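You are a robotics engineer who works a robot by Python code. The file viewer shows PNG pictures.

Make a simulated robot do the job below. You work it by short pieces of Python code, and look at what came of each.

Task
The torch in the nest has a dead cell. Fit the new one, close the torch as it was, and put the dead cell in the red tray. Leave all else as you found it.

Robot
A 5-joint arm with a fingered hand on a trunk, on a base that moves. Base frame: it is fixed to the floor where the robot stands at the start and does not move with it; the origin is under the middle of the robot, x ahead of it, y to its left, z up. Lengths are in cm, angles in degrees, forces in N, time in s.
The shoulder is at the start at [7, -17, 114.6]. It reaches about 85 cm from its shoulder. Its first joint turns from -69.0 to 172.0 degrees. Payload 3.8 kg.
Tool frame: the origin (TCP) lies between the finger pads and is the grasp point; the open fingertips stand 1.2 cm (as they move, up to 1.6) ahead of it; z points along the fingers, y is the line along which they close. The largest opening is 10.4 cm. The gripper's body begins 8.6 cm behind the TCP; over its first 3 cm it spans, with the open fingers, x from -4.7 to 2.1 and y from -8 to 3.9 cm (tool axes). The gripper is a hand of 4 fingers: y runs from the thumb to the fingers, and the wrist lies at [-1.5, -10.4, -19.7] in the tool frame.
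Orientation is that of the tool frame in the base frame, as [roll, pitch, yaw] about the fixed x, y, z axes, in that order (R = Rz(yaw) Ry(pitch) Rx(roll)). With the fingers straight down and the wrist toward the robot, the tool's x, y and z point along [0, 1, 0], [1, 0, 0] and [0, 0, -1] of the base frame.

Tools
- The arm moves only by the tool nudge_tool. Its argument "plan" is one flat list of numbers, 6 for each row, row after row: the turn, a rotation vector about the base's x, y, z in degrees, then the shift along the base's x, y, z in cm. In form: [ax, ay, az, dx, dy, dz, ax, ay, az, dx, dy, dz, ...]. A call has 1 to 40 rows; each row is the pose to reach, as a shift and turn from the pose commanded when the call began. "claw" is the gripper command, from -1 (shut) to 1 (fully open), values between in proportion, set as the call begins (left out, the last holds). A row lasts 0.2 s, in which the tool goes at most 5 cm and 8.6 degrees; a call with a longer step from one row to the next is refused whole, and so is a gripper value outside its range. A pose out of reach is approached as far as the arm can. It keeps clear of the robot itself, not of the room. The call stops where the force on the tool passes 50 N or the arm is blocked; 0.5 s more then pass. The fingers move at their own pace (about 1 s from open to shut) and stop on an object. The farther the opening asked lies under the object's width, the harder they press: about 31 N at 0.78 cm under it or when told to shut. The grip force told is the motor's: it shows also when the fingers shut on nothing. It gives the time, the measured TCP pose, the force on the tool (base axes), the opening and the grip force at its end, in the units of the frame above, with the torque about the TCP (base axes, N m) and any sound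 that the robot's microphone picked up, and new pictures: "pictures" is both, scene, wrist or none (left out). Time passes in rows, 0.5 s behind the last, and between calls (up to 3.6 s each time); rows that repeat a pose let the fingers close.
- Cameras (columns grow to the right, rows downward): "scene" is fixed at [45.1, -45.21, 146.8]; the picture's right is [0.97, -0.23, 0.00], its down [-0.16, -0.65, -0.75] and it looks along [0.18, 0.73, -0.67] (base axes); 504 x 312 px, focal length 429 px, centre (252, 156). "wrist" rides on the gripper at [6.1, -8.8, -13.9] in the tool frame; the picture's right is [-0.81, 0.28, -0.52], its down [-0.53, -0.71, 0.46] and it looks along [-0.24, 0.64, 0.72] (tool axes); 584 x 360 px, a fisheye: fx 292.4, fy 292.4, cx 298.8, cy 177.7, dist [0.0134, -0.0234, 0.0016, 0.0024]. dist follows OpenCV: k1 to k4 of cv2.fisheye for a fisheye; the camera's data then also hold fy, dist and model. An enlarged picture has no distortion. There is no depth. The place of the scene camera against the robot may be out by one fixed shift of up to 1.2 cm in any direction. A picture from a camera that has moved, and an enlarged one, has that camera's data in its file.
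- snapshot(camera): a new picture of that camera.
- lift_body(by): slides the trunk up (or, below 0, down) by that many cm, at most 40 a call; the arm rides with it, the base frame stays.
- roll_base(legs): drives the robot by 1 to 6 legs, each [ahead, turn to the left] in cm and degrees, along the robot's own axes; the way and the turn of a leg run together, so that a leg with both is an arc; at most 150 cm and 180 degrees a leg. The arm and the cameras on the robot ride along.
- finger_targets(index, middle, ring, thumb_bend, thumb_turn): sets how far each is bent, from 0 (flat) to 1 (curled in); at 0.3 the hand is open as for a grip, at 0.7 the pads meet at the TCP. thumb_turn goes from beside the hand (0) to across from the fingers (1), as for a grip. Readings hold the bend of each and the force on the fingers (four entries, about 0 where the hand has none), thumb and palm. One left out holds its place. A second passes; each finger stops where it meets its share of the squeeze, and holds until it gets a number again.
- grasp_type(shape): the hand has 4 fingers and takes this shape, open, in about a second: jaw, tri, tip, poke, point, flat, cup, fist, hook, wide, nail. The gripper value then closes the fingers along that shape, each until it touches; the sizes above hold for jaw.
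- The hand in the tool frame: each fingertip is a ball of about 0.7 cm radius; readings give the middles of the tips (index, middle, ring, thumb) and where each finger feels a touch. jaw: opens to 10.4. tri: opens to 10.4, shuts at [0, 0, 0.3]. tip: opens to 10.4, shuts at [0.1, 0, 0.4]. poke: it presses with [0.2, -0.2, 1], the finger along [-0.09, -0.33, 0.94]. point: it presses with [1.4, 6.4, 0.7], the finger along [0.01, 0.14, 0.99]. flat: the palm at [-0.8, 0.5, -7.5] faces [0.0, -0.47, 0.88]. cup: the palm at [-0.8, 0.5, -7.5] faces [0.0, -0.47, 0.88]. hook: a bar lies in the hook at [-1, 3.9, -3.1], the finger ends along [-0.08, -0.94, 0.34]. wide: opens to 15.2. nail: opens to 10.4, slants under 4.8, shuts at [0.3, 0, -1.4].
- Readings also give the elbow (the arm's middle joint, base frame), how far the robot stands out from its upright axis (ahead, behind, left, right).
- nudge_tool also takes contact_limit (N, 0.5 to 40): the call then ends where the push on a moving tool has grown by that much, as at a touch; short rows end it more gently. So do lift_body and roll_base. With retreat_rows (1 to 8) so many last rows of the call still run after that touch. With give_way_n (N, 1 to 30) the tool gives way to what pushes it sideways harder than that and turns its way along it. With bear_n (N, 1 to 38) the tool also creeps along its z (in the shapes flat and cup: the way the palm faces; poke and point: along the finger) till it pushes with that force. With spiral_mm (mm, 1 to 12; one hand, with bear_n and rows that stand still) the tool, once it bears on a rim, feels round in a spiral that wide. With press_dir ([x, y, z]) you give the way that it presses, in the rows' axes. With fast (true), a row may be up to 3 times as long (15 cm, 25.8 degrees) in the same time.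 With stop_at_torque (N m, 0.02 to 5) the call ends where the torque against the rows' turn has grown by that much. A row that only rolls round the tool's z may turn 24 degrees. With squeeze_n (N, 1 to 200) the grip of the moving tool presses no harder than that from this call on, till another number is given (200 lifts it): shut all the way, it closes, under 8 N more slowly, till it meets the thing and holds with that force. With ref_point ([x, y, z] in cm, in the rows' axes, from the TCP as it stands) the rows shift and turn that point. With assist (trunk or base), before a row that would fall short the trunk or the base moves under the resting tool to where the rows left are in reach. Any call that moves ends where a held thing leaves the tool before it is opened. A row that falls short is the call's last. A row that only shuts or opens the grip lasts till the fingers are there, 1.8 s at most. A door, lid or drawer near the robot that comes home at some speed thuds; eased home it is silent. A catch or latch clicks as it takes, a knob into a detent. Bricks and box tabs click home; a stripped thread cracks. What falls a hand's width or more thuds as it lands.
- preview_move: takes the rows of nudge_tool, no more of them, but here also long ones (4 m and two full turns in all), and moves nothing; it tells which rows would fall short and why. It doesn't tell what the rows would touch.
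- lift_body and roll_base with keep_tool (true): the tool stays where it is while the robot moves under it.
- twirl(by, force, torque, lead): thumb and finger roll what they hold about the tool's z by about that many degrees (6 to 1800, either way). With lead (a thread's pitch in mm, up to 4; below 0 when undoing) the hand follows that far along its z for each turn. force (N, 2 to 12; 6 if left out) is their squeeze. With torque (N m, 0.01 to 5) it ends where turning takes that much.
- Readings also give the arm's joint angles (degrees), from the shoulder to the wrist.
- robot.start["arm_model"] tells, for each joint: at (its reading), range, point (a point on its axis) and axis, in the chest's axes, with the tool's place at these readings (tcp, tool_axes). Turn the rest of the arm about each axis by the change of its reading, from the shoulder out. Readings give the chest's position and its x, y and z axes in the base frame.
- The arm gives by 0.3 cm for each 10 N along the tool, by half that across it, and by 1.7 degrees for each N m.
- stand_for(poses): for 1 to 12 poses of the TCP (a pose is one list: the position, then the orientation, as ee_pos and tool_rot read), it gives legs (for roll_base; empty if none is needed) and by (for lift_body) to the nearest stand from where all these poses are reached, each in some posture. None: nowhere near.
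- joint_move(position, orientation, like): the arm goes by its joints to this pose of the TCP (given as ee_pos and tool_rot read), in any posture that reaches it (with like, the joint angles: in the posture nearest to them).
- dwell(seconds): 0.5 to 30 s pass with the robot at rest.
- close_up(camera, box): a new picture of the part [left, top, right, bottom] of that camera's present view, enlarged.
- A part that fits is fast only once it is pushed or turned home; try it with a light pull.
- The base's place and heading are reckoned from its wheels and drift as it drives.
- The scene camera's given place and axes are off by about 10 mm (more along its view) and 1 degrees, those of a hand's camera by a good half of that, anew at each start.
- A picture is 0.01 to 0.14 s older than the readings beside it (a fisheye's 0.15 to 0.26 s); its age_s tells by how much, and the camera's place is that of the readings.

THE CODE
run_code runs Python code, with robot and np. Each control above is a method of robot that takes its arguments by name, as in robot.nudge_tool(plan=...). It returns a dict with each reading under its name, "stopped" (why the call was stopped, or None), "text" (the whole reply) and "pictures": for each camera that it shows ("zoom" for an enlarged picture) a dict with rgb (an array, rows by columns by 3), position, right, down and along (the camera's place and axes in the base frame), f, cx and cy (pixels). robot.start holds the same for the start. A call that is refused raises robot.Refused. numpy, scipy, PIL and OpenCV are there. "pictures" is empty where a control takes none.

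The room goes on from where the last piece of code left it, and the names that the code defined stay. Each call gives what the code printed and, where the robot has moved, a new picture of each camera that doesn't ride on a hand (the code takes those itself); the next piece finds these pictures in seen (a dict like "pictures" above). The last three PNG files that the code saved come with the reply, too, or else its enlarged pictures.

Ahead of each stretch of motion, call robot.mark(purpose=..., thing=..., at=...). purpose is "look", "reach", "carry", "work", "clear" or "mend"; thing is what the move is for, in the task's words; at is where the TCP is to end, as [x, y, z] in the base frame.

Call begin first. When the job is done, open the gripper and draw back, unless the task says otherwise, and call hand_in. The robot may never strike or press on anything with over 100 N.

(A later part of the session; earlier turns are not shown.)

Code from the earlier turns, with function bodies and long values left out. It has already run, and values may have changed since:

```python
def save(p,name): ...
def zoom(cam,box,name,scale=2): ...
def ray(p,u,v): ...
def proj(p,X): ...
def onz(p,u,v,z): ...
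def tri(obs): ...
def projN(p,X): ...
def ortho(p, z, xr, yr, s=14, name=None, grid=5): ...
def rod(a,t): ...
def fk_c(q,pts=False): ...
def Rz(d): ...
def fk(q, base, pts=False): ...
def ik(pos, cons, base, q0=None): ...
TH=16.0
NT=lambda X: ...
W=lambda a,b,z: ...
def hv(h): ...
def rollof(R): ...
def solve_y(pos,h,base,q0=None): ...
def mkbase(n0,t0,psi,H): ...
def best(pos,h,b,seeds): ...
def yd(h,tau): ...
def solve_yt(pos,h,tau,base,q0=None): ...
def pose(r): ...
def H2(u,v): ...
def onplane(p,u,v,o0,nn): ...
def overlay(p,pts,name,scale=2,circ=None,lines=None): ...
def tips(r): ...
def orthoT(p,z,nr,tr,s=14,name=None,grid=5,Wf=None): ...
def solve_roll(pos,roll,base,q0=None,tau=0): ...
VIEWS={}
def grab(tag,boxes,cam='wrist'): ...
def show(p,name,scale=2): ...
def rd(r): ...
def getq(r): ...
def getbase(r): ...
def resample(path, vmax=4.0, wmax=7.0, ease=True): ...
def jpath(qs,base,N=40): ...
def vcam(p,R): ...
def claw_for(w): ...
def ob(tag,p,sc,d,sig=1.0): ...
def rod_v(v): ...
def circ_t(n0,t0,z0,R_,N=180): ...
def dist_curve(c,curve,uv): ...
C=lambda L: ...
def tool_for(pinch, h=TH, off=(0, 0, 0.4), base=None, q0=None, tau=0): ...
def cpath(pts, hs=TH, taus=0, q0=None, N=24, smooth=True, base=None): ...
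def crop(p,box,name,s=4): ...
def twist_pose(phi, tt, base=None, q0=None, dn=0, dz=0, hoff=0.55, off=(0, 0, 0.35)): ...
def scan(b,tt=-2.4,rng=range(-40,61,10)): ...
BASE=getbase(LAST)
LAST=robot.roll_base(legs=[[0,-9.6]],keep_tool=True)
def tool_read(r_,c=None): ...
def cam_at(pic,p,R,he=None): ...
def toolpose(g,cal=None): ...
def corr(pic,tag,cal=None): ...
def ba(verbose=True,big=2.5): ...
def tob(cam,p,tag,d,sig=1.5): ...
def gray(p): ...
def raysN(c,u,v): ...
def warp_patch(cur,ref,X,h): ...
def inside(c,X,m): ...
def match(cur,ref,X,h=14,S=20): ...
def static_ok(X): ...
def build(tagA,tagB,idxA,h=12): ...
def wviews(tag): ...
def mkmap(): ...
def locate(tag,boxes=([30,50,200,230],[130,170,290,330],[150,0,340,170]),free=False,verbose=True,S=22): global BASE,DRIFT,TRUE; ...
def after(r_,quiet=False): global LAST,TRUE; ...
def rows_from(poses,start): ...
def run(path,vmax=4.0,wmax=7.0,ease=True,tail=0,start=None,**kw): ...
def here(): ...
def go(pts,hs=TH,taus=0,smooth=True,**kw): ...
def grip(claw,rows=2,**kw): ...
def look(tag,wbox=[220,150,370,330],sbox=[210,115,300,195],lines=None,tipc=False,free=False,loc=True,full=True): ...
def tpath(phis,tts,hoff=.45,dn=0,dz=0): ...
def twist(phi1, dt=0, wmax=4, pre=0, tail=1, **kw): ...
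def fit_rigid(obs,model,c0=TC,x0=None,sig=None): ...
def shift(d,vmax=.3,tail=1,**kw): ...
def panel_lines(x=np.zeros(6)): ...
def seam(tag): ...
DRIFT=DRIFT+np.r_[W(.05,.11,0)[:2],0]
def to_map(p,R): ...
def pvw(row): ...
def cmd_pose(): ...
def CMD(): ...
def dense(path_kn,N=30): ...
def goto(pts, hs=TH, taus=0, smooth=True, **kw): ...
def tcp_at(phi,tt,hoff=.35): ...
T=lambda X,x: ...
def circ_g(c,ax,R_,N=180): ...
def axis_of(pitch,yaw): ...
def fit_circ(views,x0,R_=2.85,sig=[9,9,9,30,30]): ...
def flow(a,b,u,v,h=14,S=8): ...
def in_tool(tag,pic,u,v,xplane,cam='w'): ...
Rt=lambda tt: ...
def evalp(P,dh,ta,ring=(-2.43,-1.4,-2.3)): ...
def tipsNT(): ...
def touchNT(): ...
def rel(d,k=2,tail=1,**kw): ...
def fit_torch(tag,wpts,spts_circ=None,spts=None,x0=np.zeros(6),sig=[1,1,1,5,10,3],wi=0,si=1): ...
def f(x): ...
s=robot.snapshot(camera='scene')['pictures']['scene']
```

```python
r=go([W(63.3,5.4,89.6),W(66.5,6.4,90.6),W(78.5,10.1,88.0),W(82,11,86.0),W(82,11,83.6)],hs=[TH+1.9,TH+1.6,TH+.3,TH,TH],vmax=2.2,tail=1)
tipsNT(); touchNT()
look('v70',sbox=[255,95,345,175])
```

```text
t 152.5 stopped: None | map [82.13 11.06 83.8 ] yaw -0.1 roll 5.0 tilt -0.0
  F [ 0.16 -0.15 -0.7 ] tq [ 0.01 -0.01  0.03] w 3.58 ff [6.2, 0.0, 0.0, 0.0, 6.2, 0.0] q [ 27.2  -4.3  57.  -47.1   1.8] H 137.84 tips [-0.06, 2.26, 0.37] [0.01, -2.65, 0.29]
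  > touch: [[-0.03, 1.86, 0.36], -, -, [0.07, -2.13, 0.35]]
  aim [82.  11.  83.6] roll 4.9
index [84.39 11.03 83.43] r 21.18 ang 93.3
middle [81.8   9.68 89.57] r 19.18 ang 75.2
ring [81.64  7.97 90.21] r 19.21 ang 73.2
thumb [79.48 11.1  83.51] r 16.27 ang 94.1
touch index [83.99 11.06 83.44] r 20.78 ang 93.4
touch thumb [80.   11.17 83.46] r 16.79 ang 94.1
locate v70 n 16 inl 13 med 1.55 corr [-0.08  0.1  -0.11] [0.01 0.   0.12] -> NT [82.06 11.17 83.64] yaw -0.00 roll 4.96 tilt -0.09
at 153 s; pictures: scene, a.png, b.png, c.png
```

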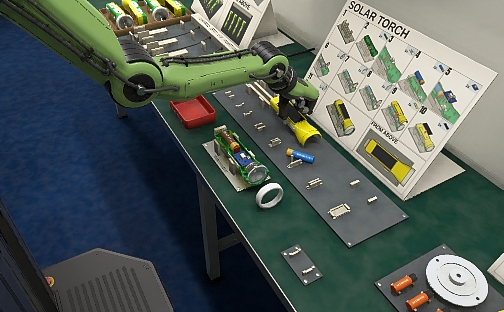

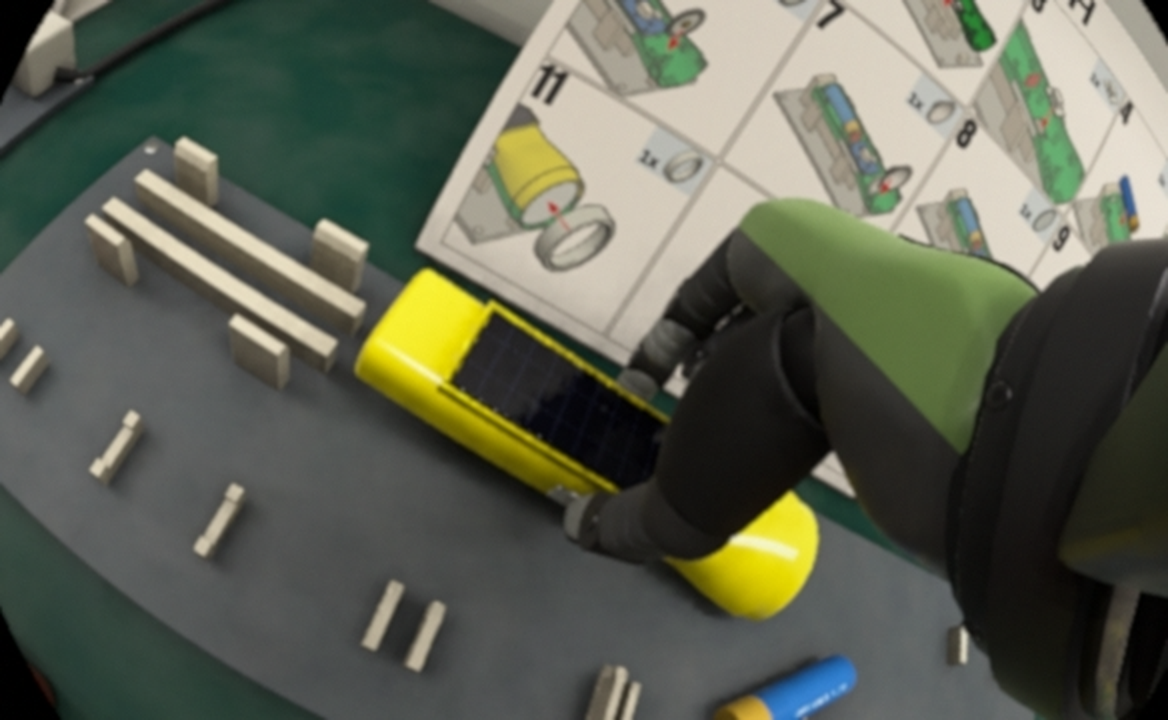

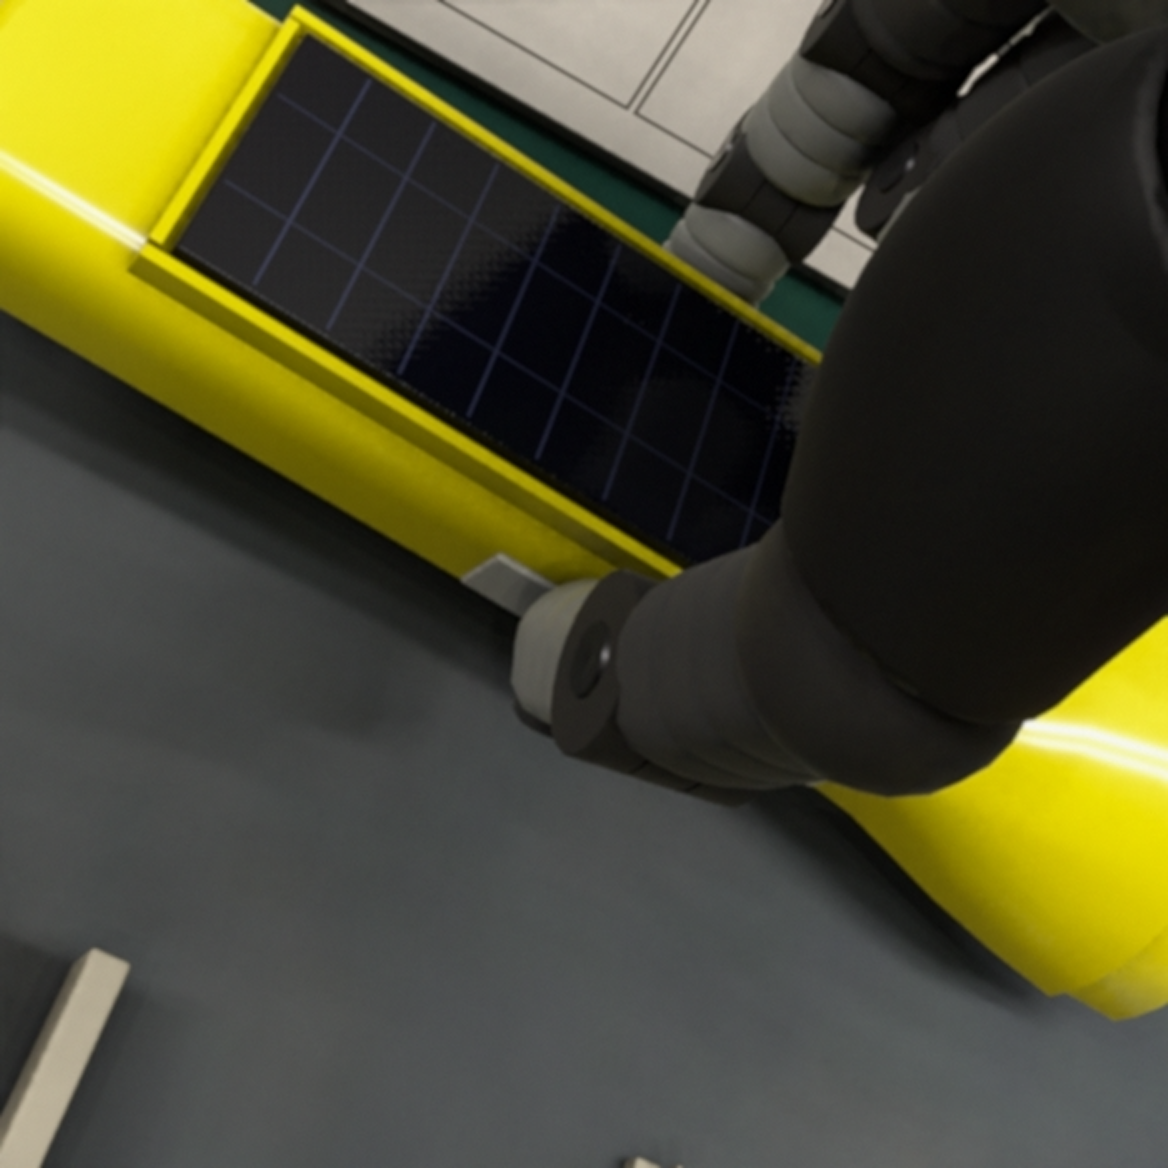

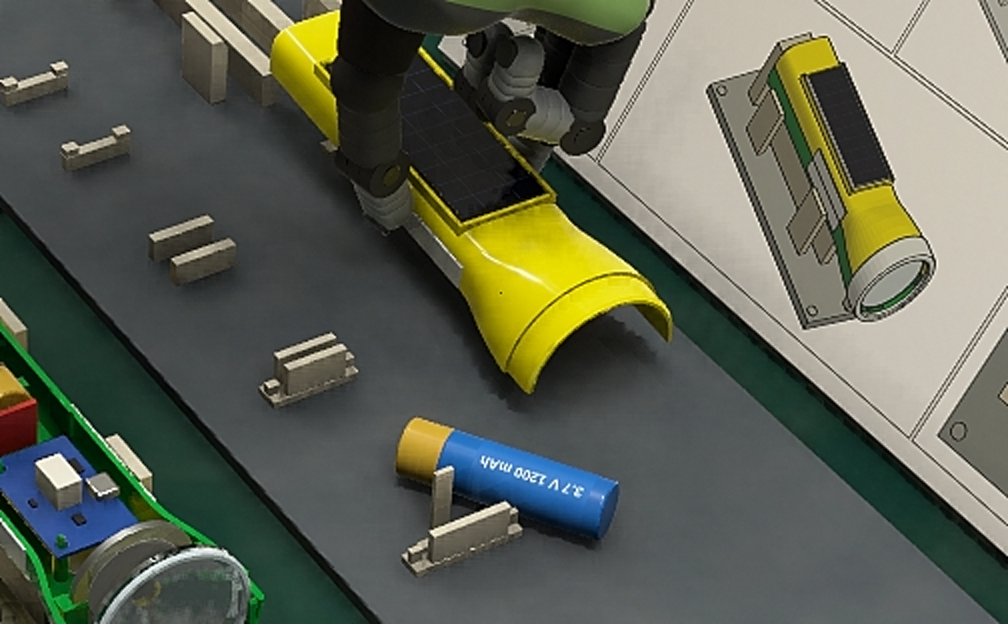

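```python
o1=robot.close_up(camera='scene',box=[208,122,268,190])['pictures']['zoom']
o2=robot.close_up(camera='scene',box=[210,126,250,166])['pictures']['zoom']
o3=robot.close_up(camera='scene',box=[230,148,270,188])['pictures']['zoom']
print(o1['rgb'].shape,o2['rgb'].shape)
show(o1,'a.png'); show(o2,'b.png'); show(o3,'c.png')
OPEN1=[o1,o2,o3]
```

```text
(312, 504, 3) (312, 504, 3)
at 153 s; pictures: a.png, b.png, c.png
```

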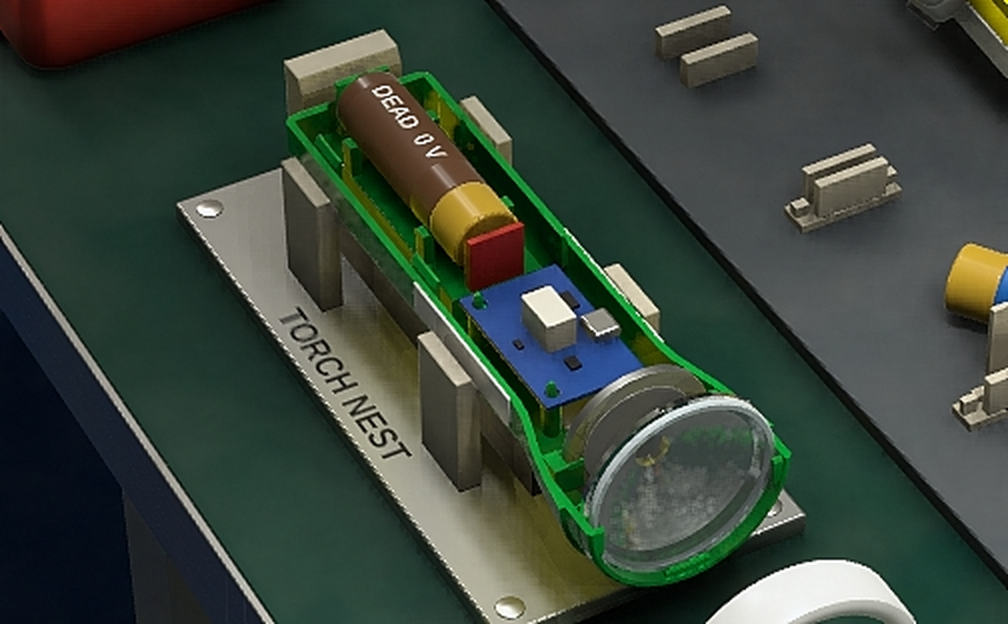

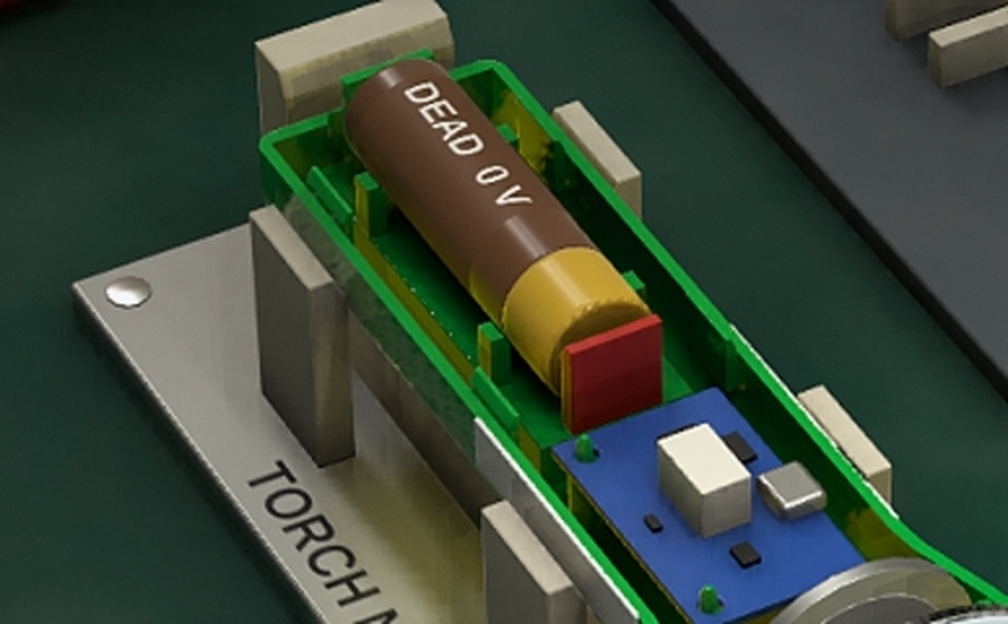

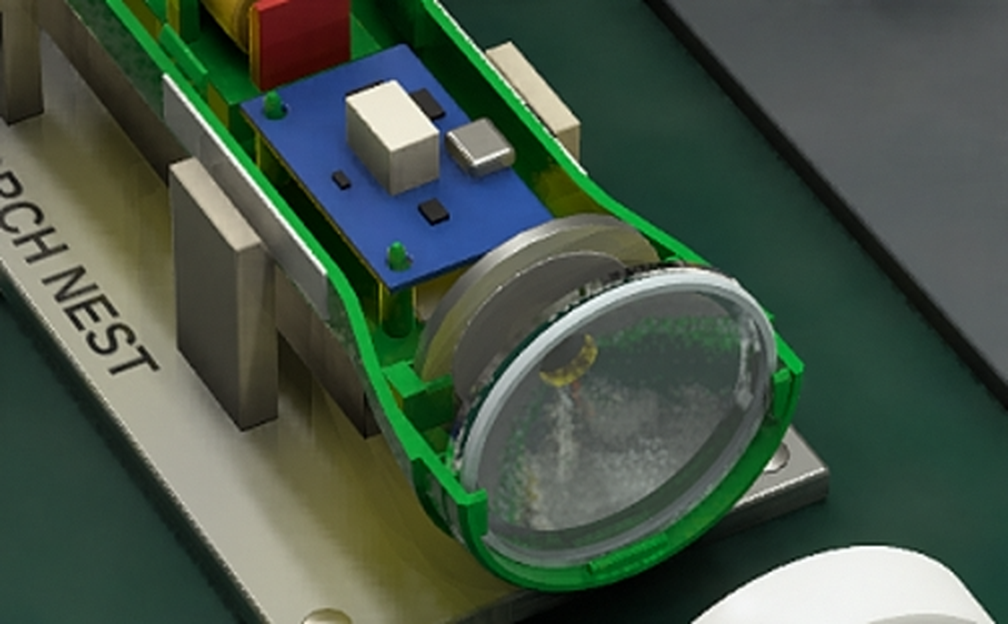

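```python
r=rel(np.array([0,0,-1.85]),k=6,tail=1,contact_limit=3)
tipsNT(); touchNT()
look('v71',sbox=[255,95,345,175])
```

```text
t 154.5 stopped: None | map [82.12 10.99 81.88] yaw -0.2 roll 4.7 tilt 0.0
  F [-0.22 -0.77  0.1 ] tq [0.02 0.   0.03] w 3.58 ff [6.1, 0.1, 0.0, 0.0, 6.3, 0.0] q [ 28.2  -4.1  51.4 -42.5   1.9] H 137.83 tips [-0.06, 2.26, 0.37] [0.01, -2.65, 0.29]
  > touch: [[-0.01, 1.91, 0.5], -, -, [-0.04, -2.04, 0.29]]
index [84.38 10.95 81.5 ] r 21.36 ang 98.5
middle [81.79  9.63 87.65] r 18.78 ang 80.8
ring [81.63  7.92 88.3 ] r 18.74 ang 78.8
thumb [79.47 11.03 81.59] r 16.51 ang 100.7
touch index [84.03 11.01 81.38] r 21.04 ang 99.0
touch thumb [80.08 10.98 81.59] r 17.11 ang 100.4
locate v71 n 16 inl 10 med 1.69 corr [-0.06  0.06 -0.09] [0.01 0.01 0.12] -> NT [82.   11.06 81.77] yaw -0.07 roll 4.78 tilt 0.01
at 155 s; pictures: scene, a.png, b.png, c.png
```

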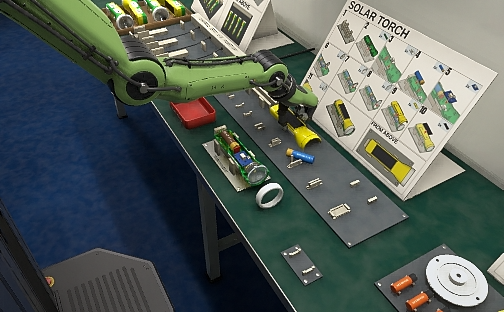

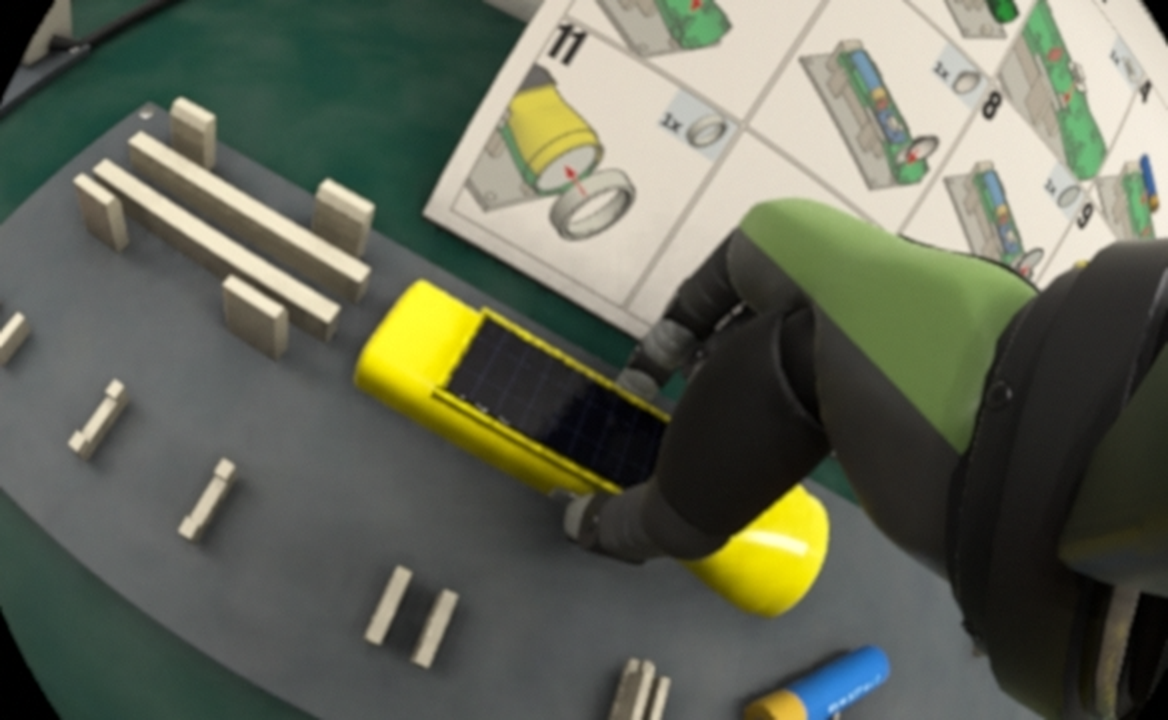

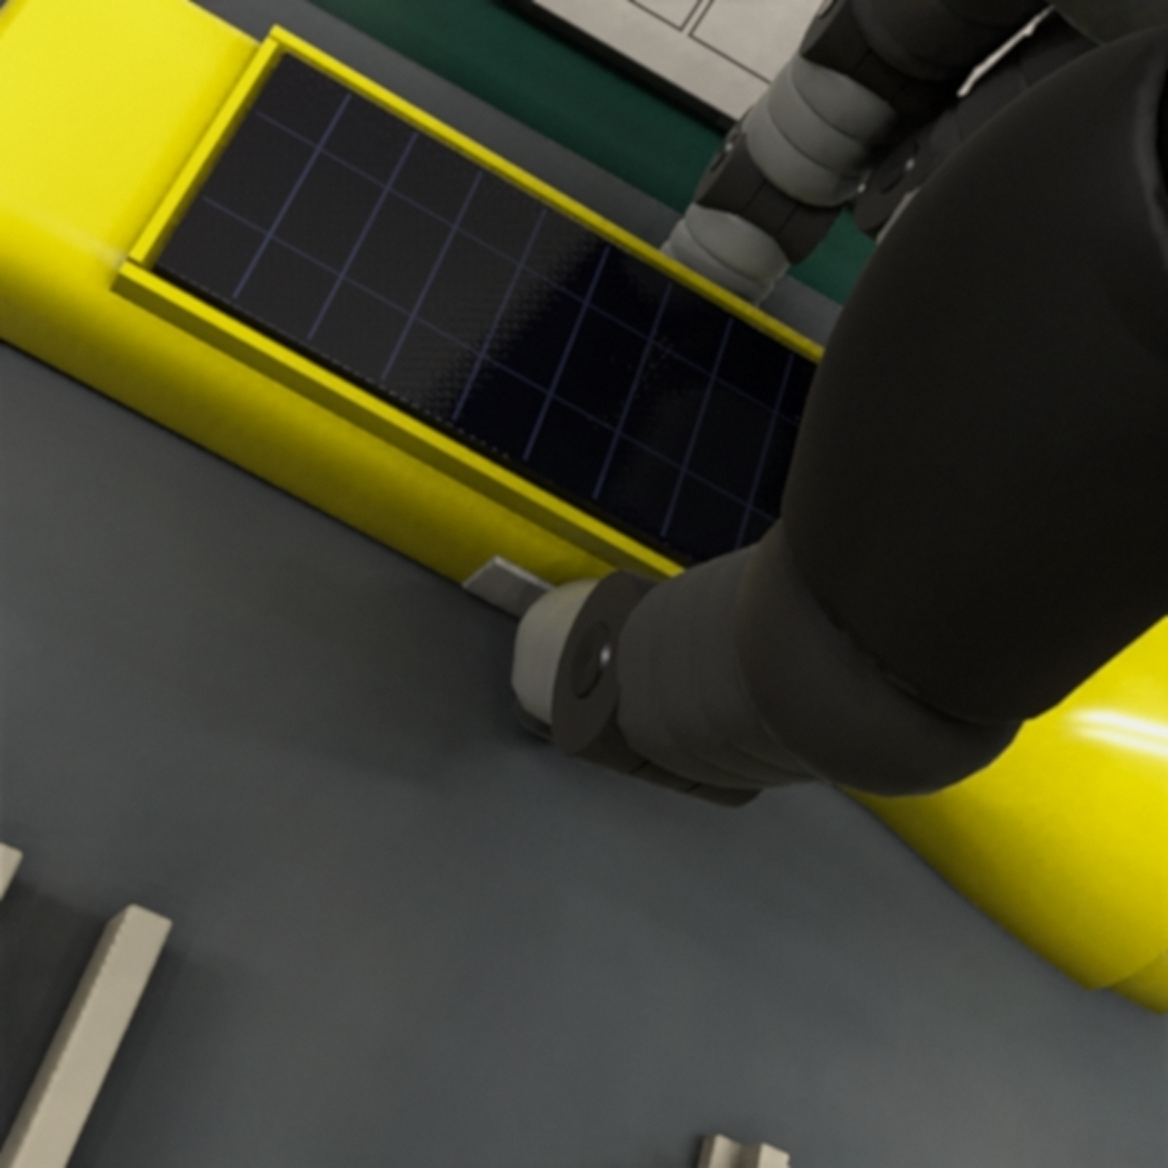

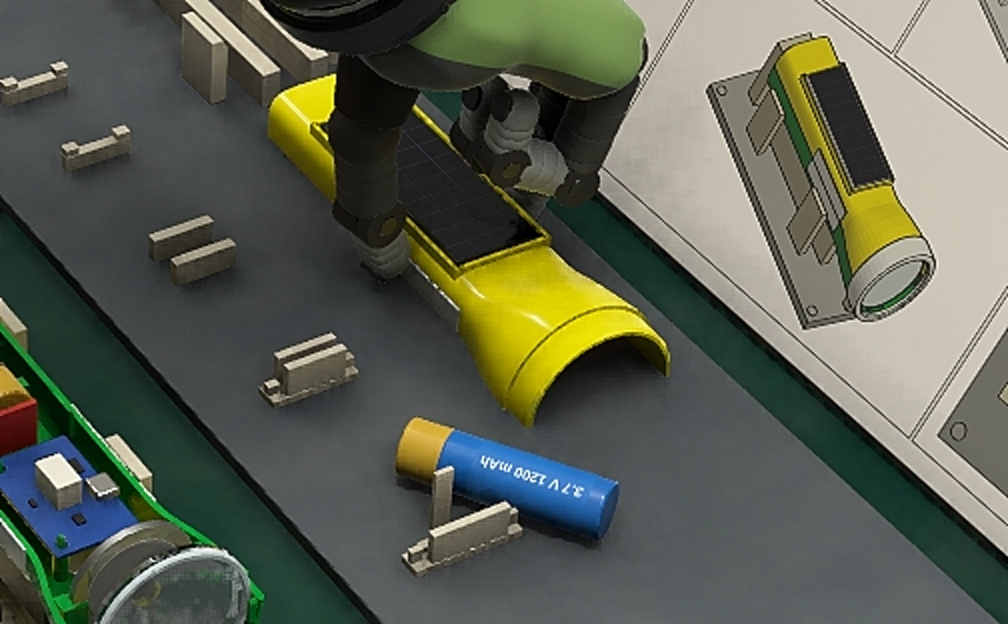

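```python
SHELL_DOWN=(TRUE,dict(LAST))
robot.mark(purpose='clear',thing='top shell of the torch',at=[float(x) for x in W(82,11,85)])
r=grip(claw_for(5.6),rows=2)
robot.mark(purpose='reach',thing='dead cell',at=[float(x) for x in W(63.4,10,85.6)])
r=go([W(82,11.05,85.2),W(79,10.9,87.5),W(67,9.6,90.5),W(63.4,9.3,90.0)],hs=[TH,TH,TH+1,TH+1.5],vmax=2.8,tail=1)
look('v72',wbox=[200,130,380,330],sbox=[255,95,345,175])
```

```text
t 156.1 stopped: None | map [82.11 11.   81.91] yaw -0.2 roll 4.7 tilt 0.0
  F [ 0.07 -0.85  0.9 ] tq [0. 0. 0.] w 5.57 ff [0.1, 0.0, 0.0, 0.0, 0.0, 0.0] q [ 28.2  -4.1  51.5 -42.6   1.9] H 137.83 tips [-0.06, 3.51, 0.35] [-0.06, -3.59, 0.37]
  > mean force: [-0.02, 0.08, -0.05]
t 157.3 stopped: None | map [77.89 10.81 87.73] yaw 0.0 roll 5.2 tilt -0.2
  F [-0.04  0.95  0.2 ] tq [0.   0.01 0.  ] w 5.57 ff [0.0, 0.0, 0.0, 0.0, 0.0, 0.0] q [ 17.8  -4.8  79.6 -60.1   1. ] H 137.84 tips [-0.06, 3.51, 0.35] [-0.06, -3.59, 0.37]
  > out of reach, approached as far as the arm can: row 4 (row 4: the arm can't take that pose from this posture; short by 1.0 cm and 1.0 degrees)
  aim [63.4  9.3 90. ] roll 3.3
locate v72 n 15 inl 12 med 0.70 corr [-0.1   0.03  0.03] [ 0.01 -0.    0.09] -> NT [77.76 10.86 87.74] yaw 0.11 roll 5.21 tilt -0.22
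at 157 s; pictures: scene, a.png, b.png, c.png
```

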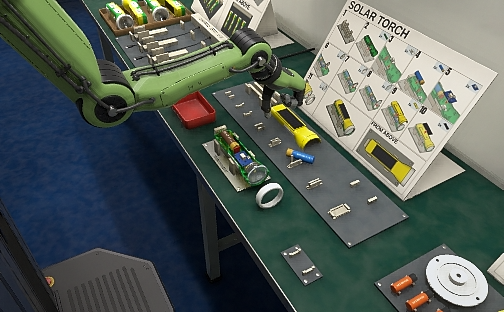

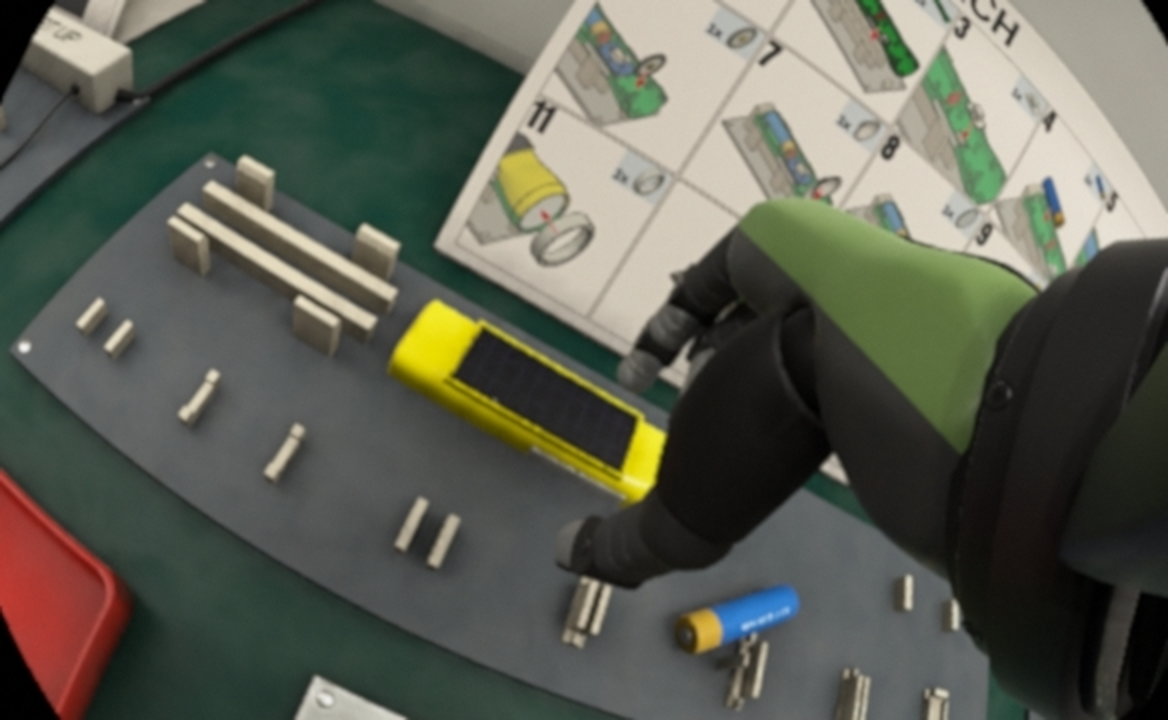

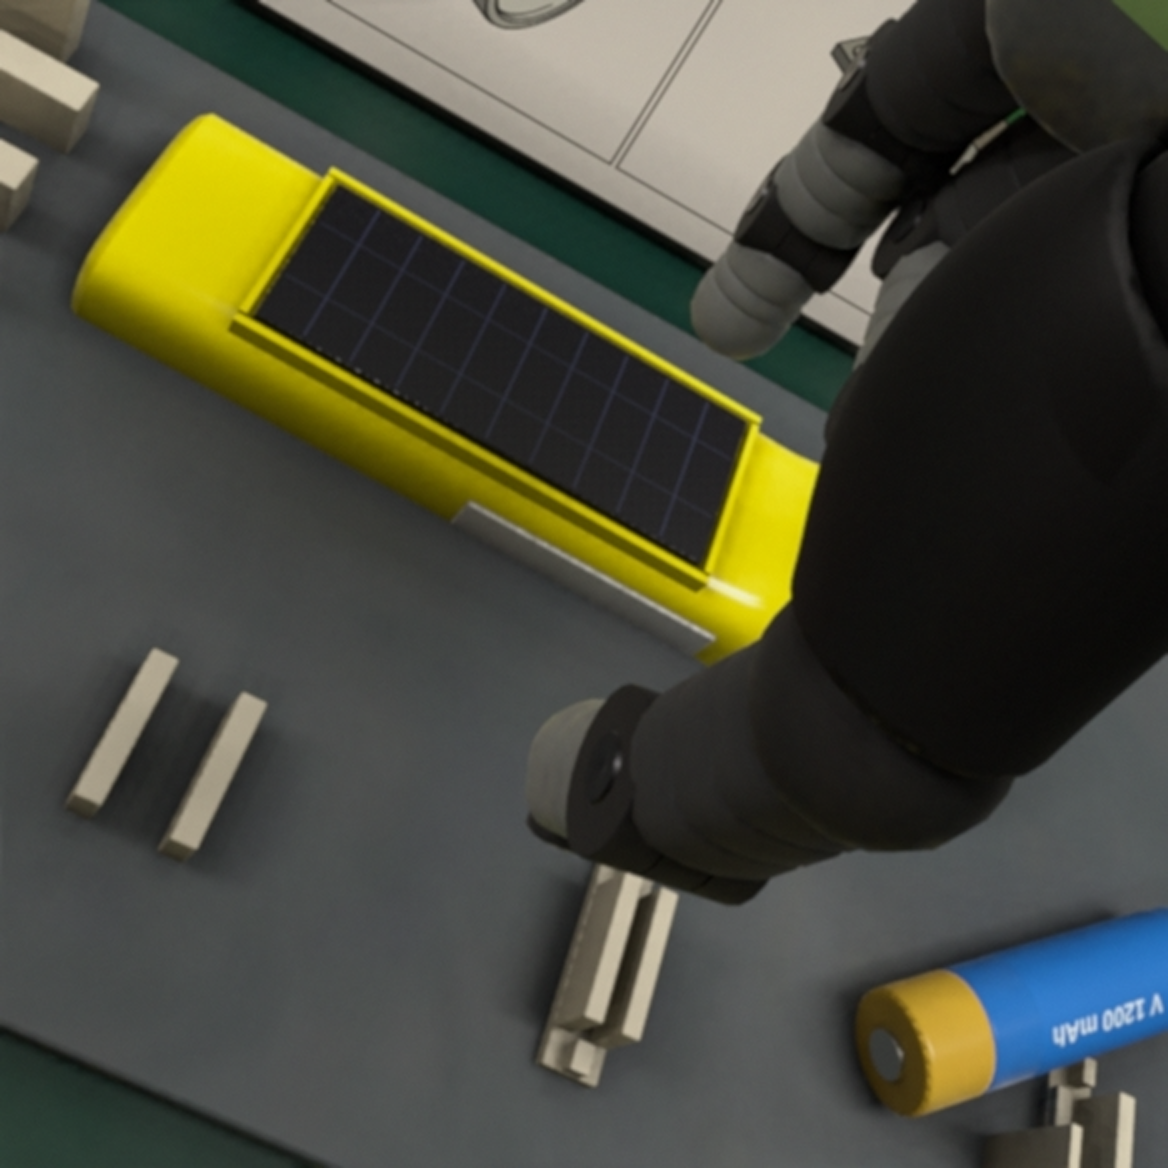

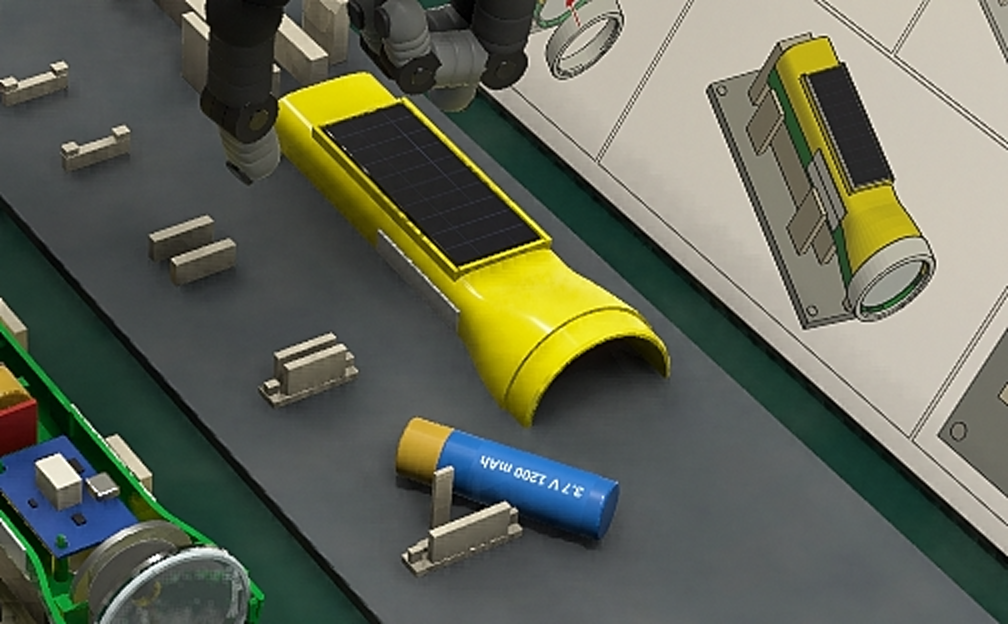

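```python
nc_w=robot.close_up(camera='wrist',box=[325,270,425,360])['pictures']['zoom']
nc_s=robot.close_up(camera='scene',box=[282,142,320,170])['pictures']['zoom']
VIEWS['v72']+= [nc_w,nc_s]
show(nc_w,'a.png'); show(nc_s,'b.png')
print(BASE,DRIFT,nc_w['rgb'].shape)
```

```text
(np.float64(12.031524556215622), np.float64(25.696238629934385), np.float64(15.330836977086026), np.float64(137.8)) [-0.16 -0.43 -0.48] (584, 584, 3)
at 157 s; pictures: a.png, b.png
```

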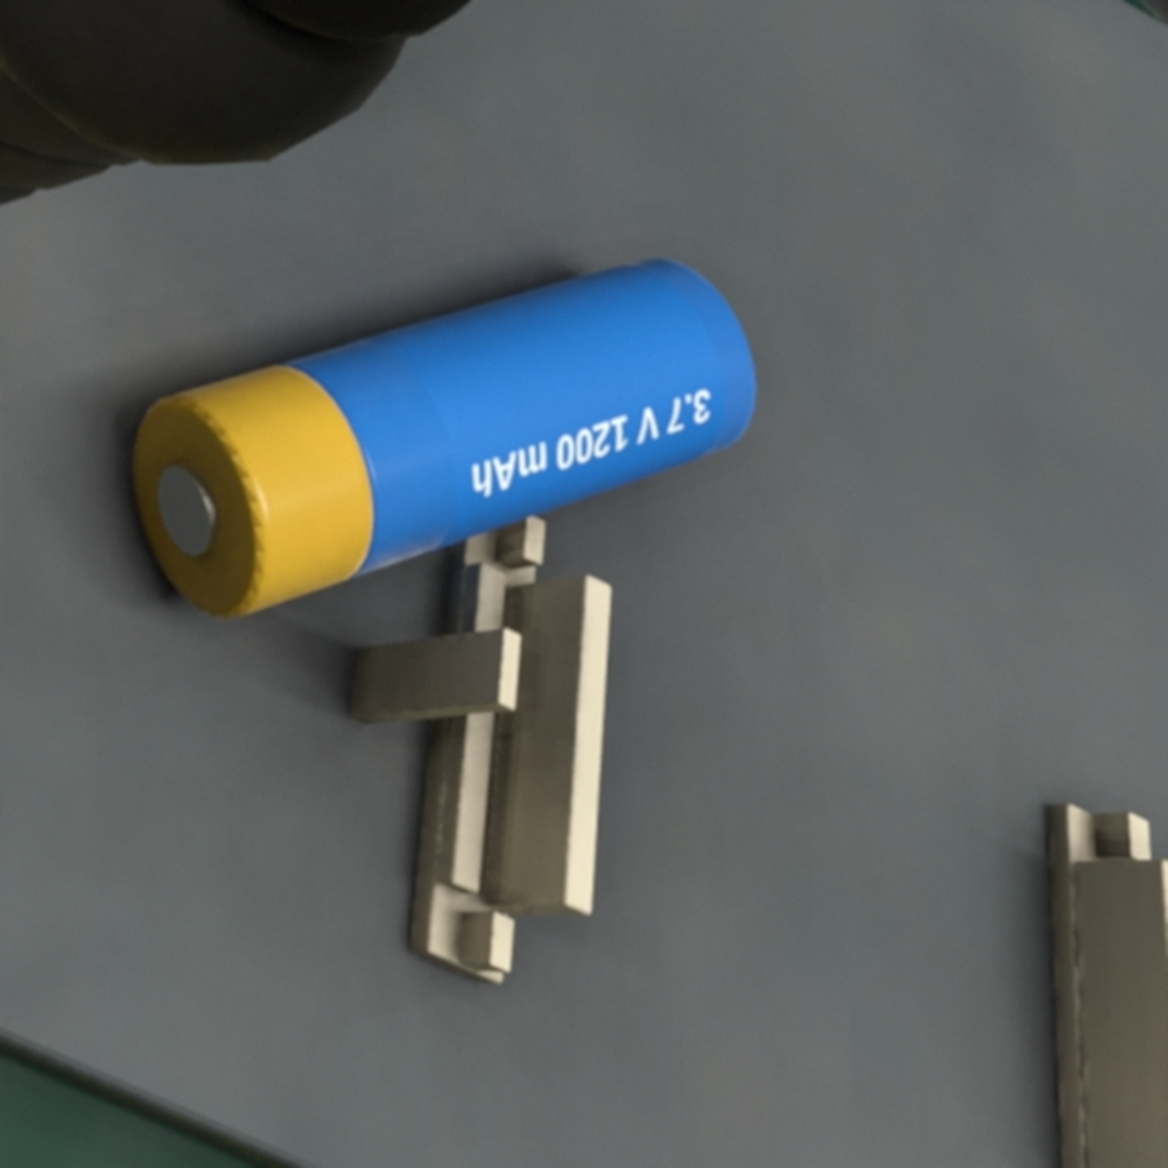

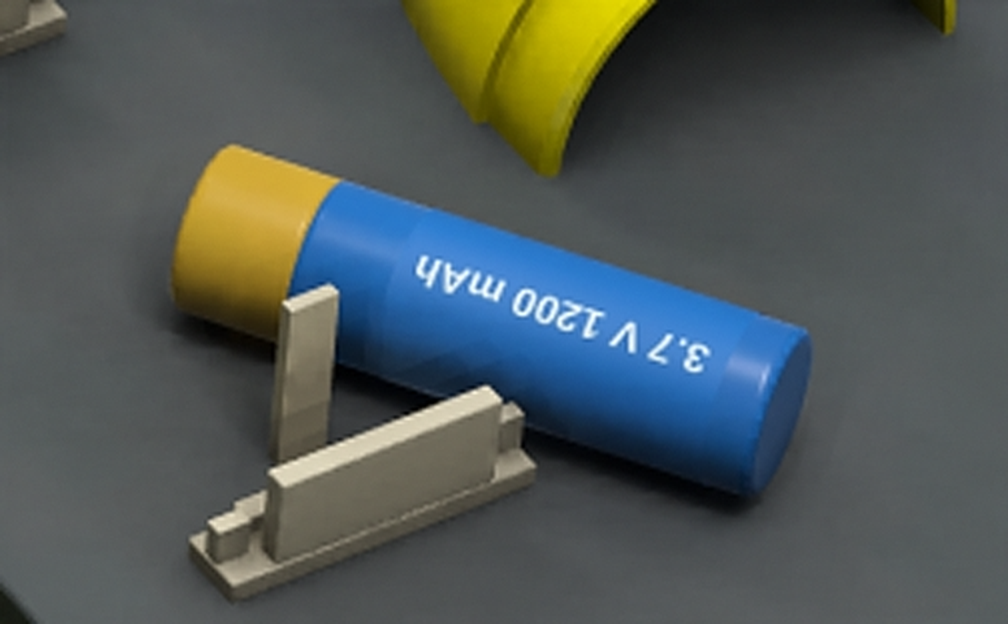

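```python
def planrows(pts,hs=TH,taus=0,vmax=2.2,wmax=7,smooth=True,ease=True):
    p,h,ta=here(); m=len(pts)
    hs=np.broadcast_to(hs,m).astype(float); h=h+360*np.round((hs[0]-h)/360)
    path=cpath([p]+list(pts),np.r_[h,hs],np.r_[ta,np.broadcast_to(taus,m)],smooth=smooth)
    rows=resample(path,vmax,wmax,ease); return rows
rows=planrows([W(70,10,90.2),W(63.4,9.3,90.0)],hs=[TH+.7,TH+1.5])
print(len(rows)); print(cpath.Q[::4])
for p_,R_ in rows: print(NT(p_),round(rollof(R_),1))
print(robot.preview_move(plan=rows_from(rows,TRUE))['text'])
```

```text
9
[[ 18.    -4.98  79.22 -60.     0.93]
 [ 13.96  -5.09  87.41 -64.28   0.37]
 [ 10.06  -5.17  94.53 -67.61  -0.26]
 [  6.09  -5.23 100.48 -69.67  -0.96]
 [  1.95  -5.27 105.48 -70.56  -1.75]
 [ -2.31  -5.3  110.11 -70.96  -2.64]]
[76.95 10.77 88.15] 5.3
[75.4  10.6  88.88] 5.2
[73.52 10.39 89.6 ] 5.0
[71.56 10.17 90.07] 4.8
[69.55  9.95 90.2 ] 4.5
[67.53  9.73 90.19] 4.1
[65.51  9.52 90.14] 3.7
[64.1   9.37 90.06] 3.4
[63.4  9.3 90. ] 3.3
every row is in reach
fingertips at the last pose, as now bent (base frame): [[61.9, 28.0, 89.7], [58.5, 25.7, 94.8], [58.8, 24.0, 95.5], [55.1, 25.8, 89.8]]
at 157 s; pictures: scene
```

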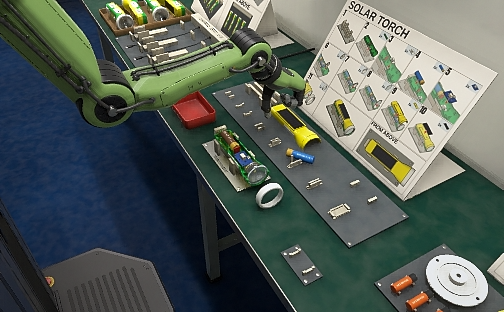

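```python
def go2(pts,hs=TH,taus=0,vmax=2.2,wmax=7,smooth=True,ease=True,tail=1,**kw):
    rows=planrows(pts,hs,taus,vmax,wmax,smooth,ease); pl=rows_from(rows+[rows[-1]]*tail,TRUE)
    assert len(pl)<=240,len(pl)//6
    tx=robot.preview_move(plan=pl[:6*len(rows)])['text']
    if not tx.startswith('every'): print('NOT MOVED:',tx); return None
    r_=after(robot.nudge_tool(plan=pl,**kw)); print('  aim',NT(rows[-1][0]),'roll %.1f'%rollof(rows[-1][1])); return r_
r=go2([W(70,10,90.2),W(63.4,9.3,90.0)],hs=[TH+.7,TH+1.5],claw=claw_for(3.6))
look('v73',wbox=[215,170,365,330],sbox=[208,122,268,190])
```

```text
t 159.5 stopped: None | map [63.59  9.25 90.07] yaw 1.4 roll 3.1 tilt 0.2
  F [-0.11 -0.38  0.3 ] tq [ 0.02 -0.02  0.02] w 3.39 ff [0.0, 0.0, 0.0, 0.0, 0.0, 0.0] q [ -5.5  -5.  113.4 -71.3  -3. ] H 137.84 tips [0.09, 2.47, 0.52] [0.02, -2.59, 0.34]
  aim [63.4  9.3 90. ] roll 3.3
locate v73 n 32 inl 26 med 0.46 corr [ 0.04  0.05 -0.07] [ 0.04  0.04 -0.09] -> NT [63.57  9.32 89.99] yaw 1.28 roll 3.20 tilt 0.22
at 159 s; pictures: scene, a.png, b.png, c.png
```

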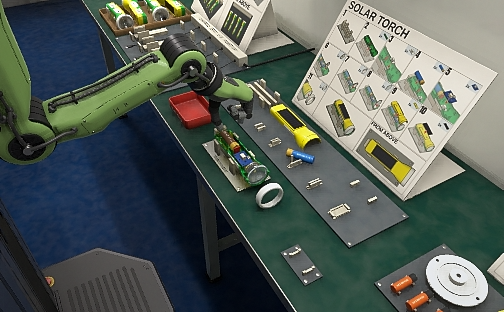

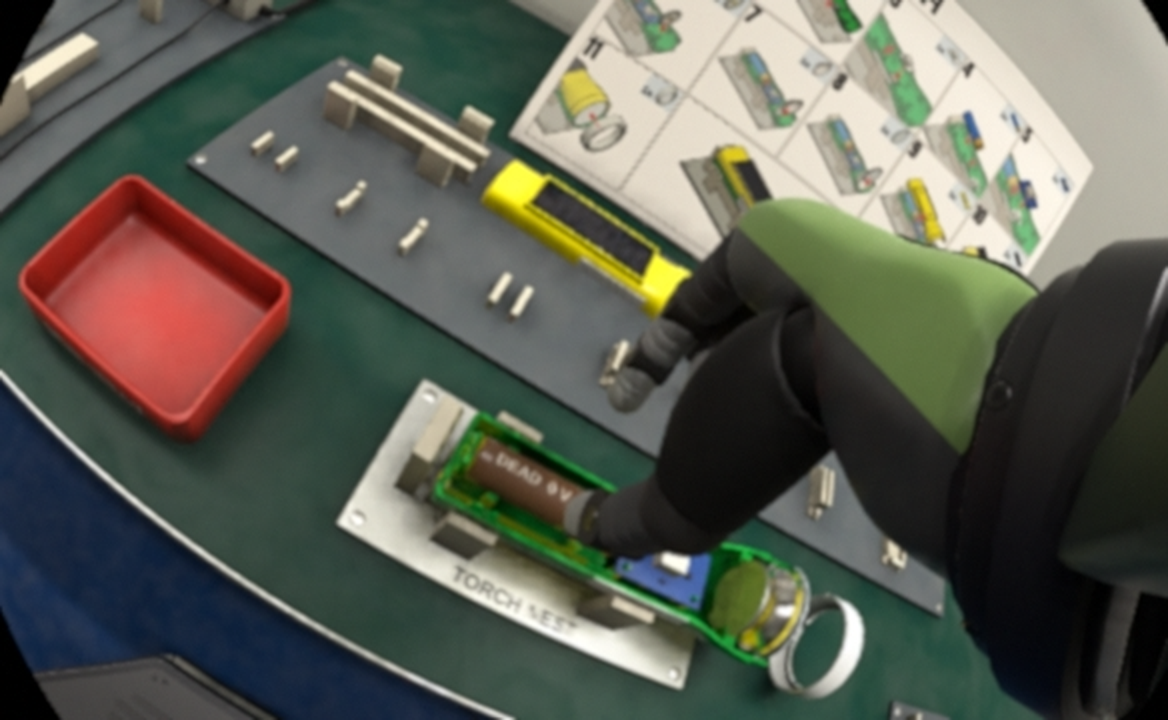

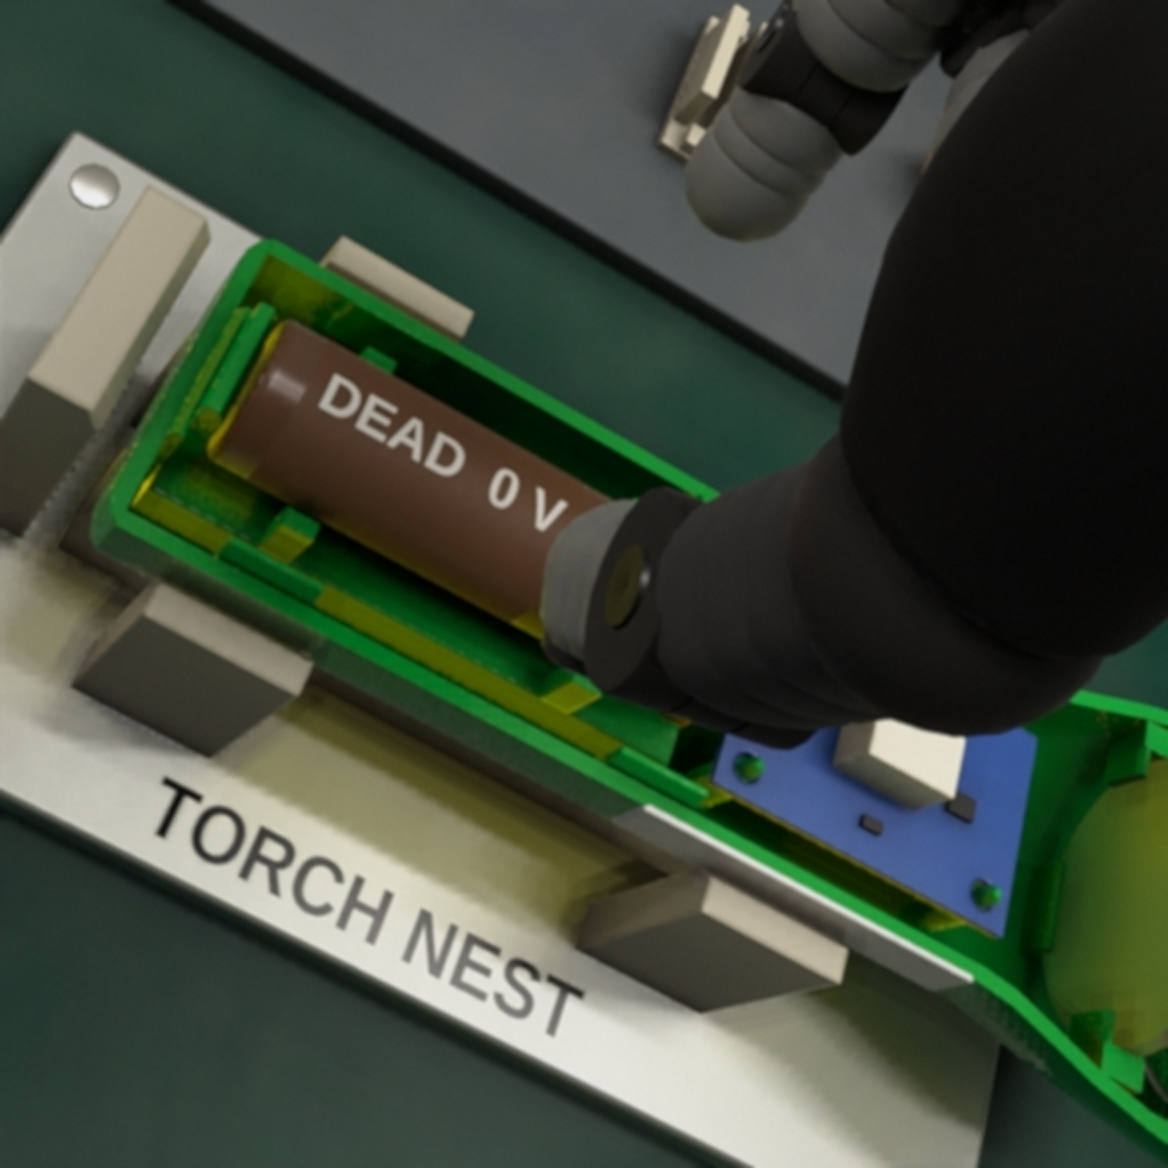

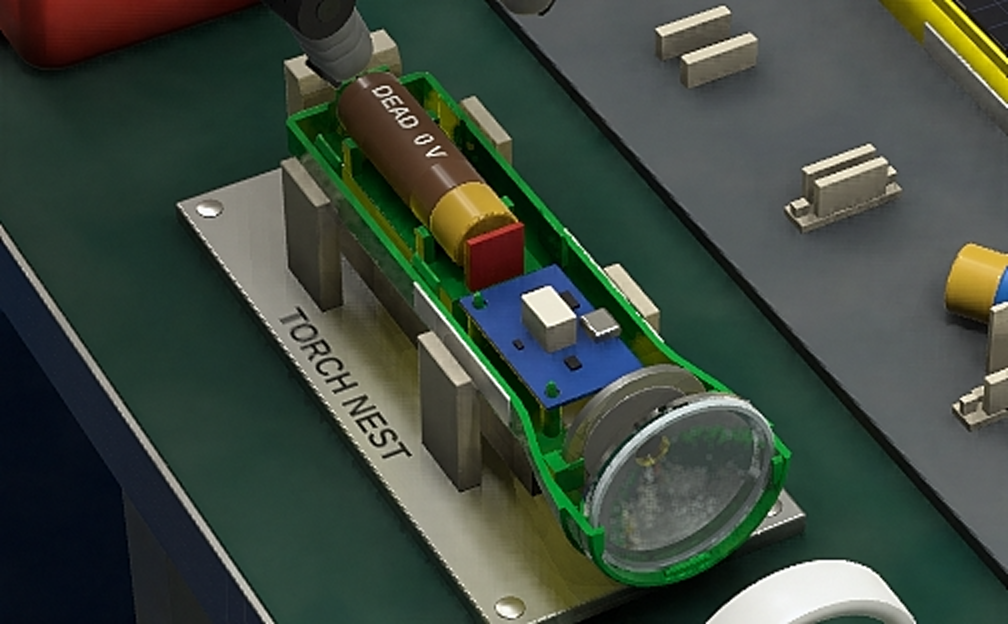

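```python
w1=robot.close_up(camera='wrist',box=[215,200,275,265])['pictures']['zoom']
w2=robot.close_up(camera='wrist',box=[270,240,340,310])['pictures']['zoom']
w3=robot.close_up(camera='wrist',box=[335,260,415,340])['pictures']['zoom']
VIEWS['v73']+=[w1,w2,w3]
show(w1,'a.png'); show(w2,'b.png'); show(w3,'c.png')
```

```text
at 159 s; pictures: a.png, b.png, c.png
```

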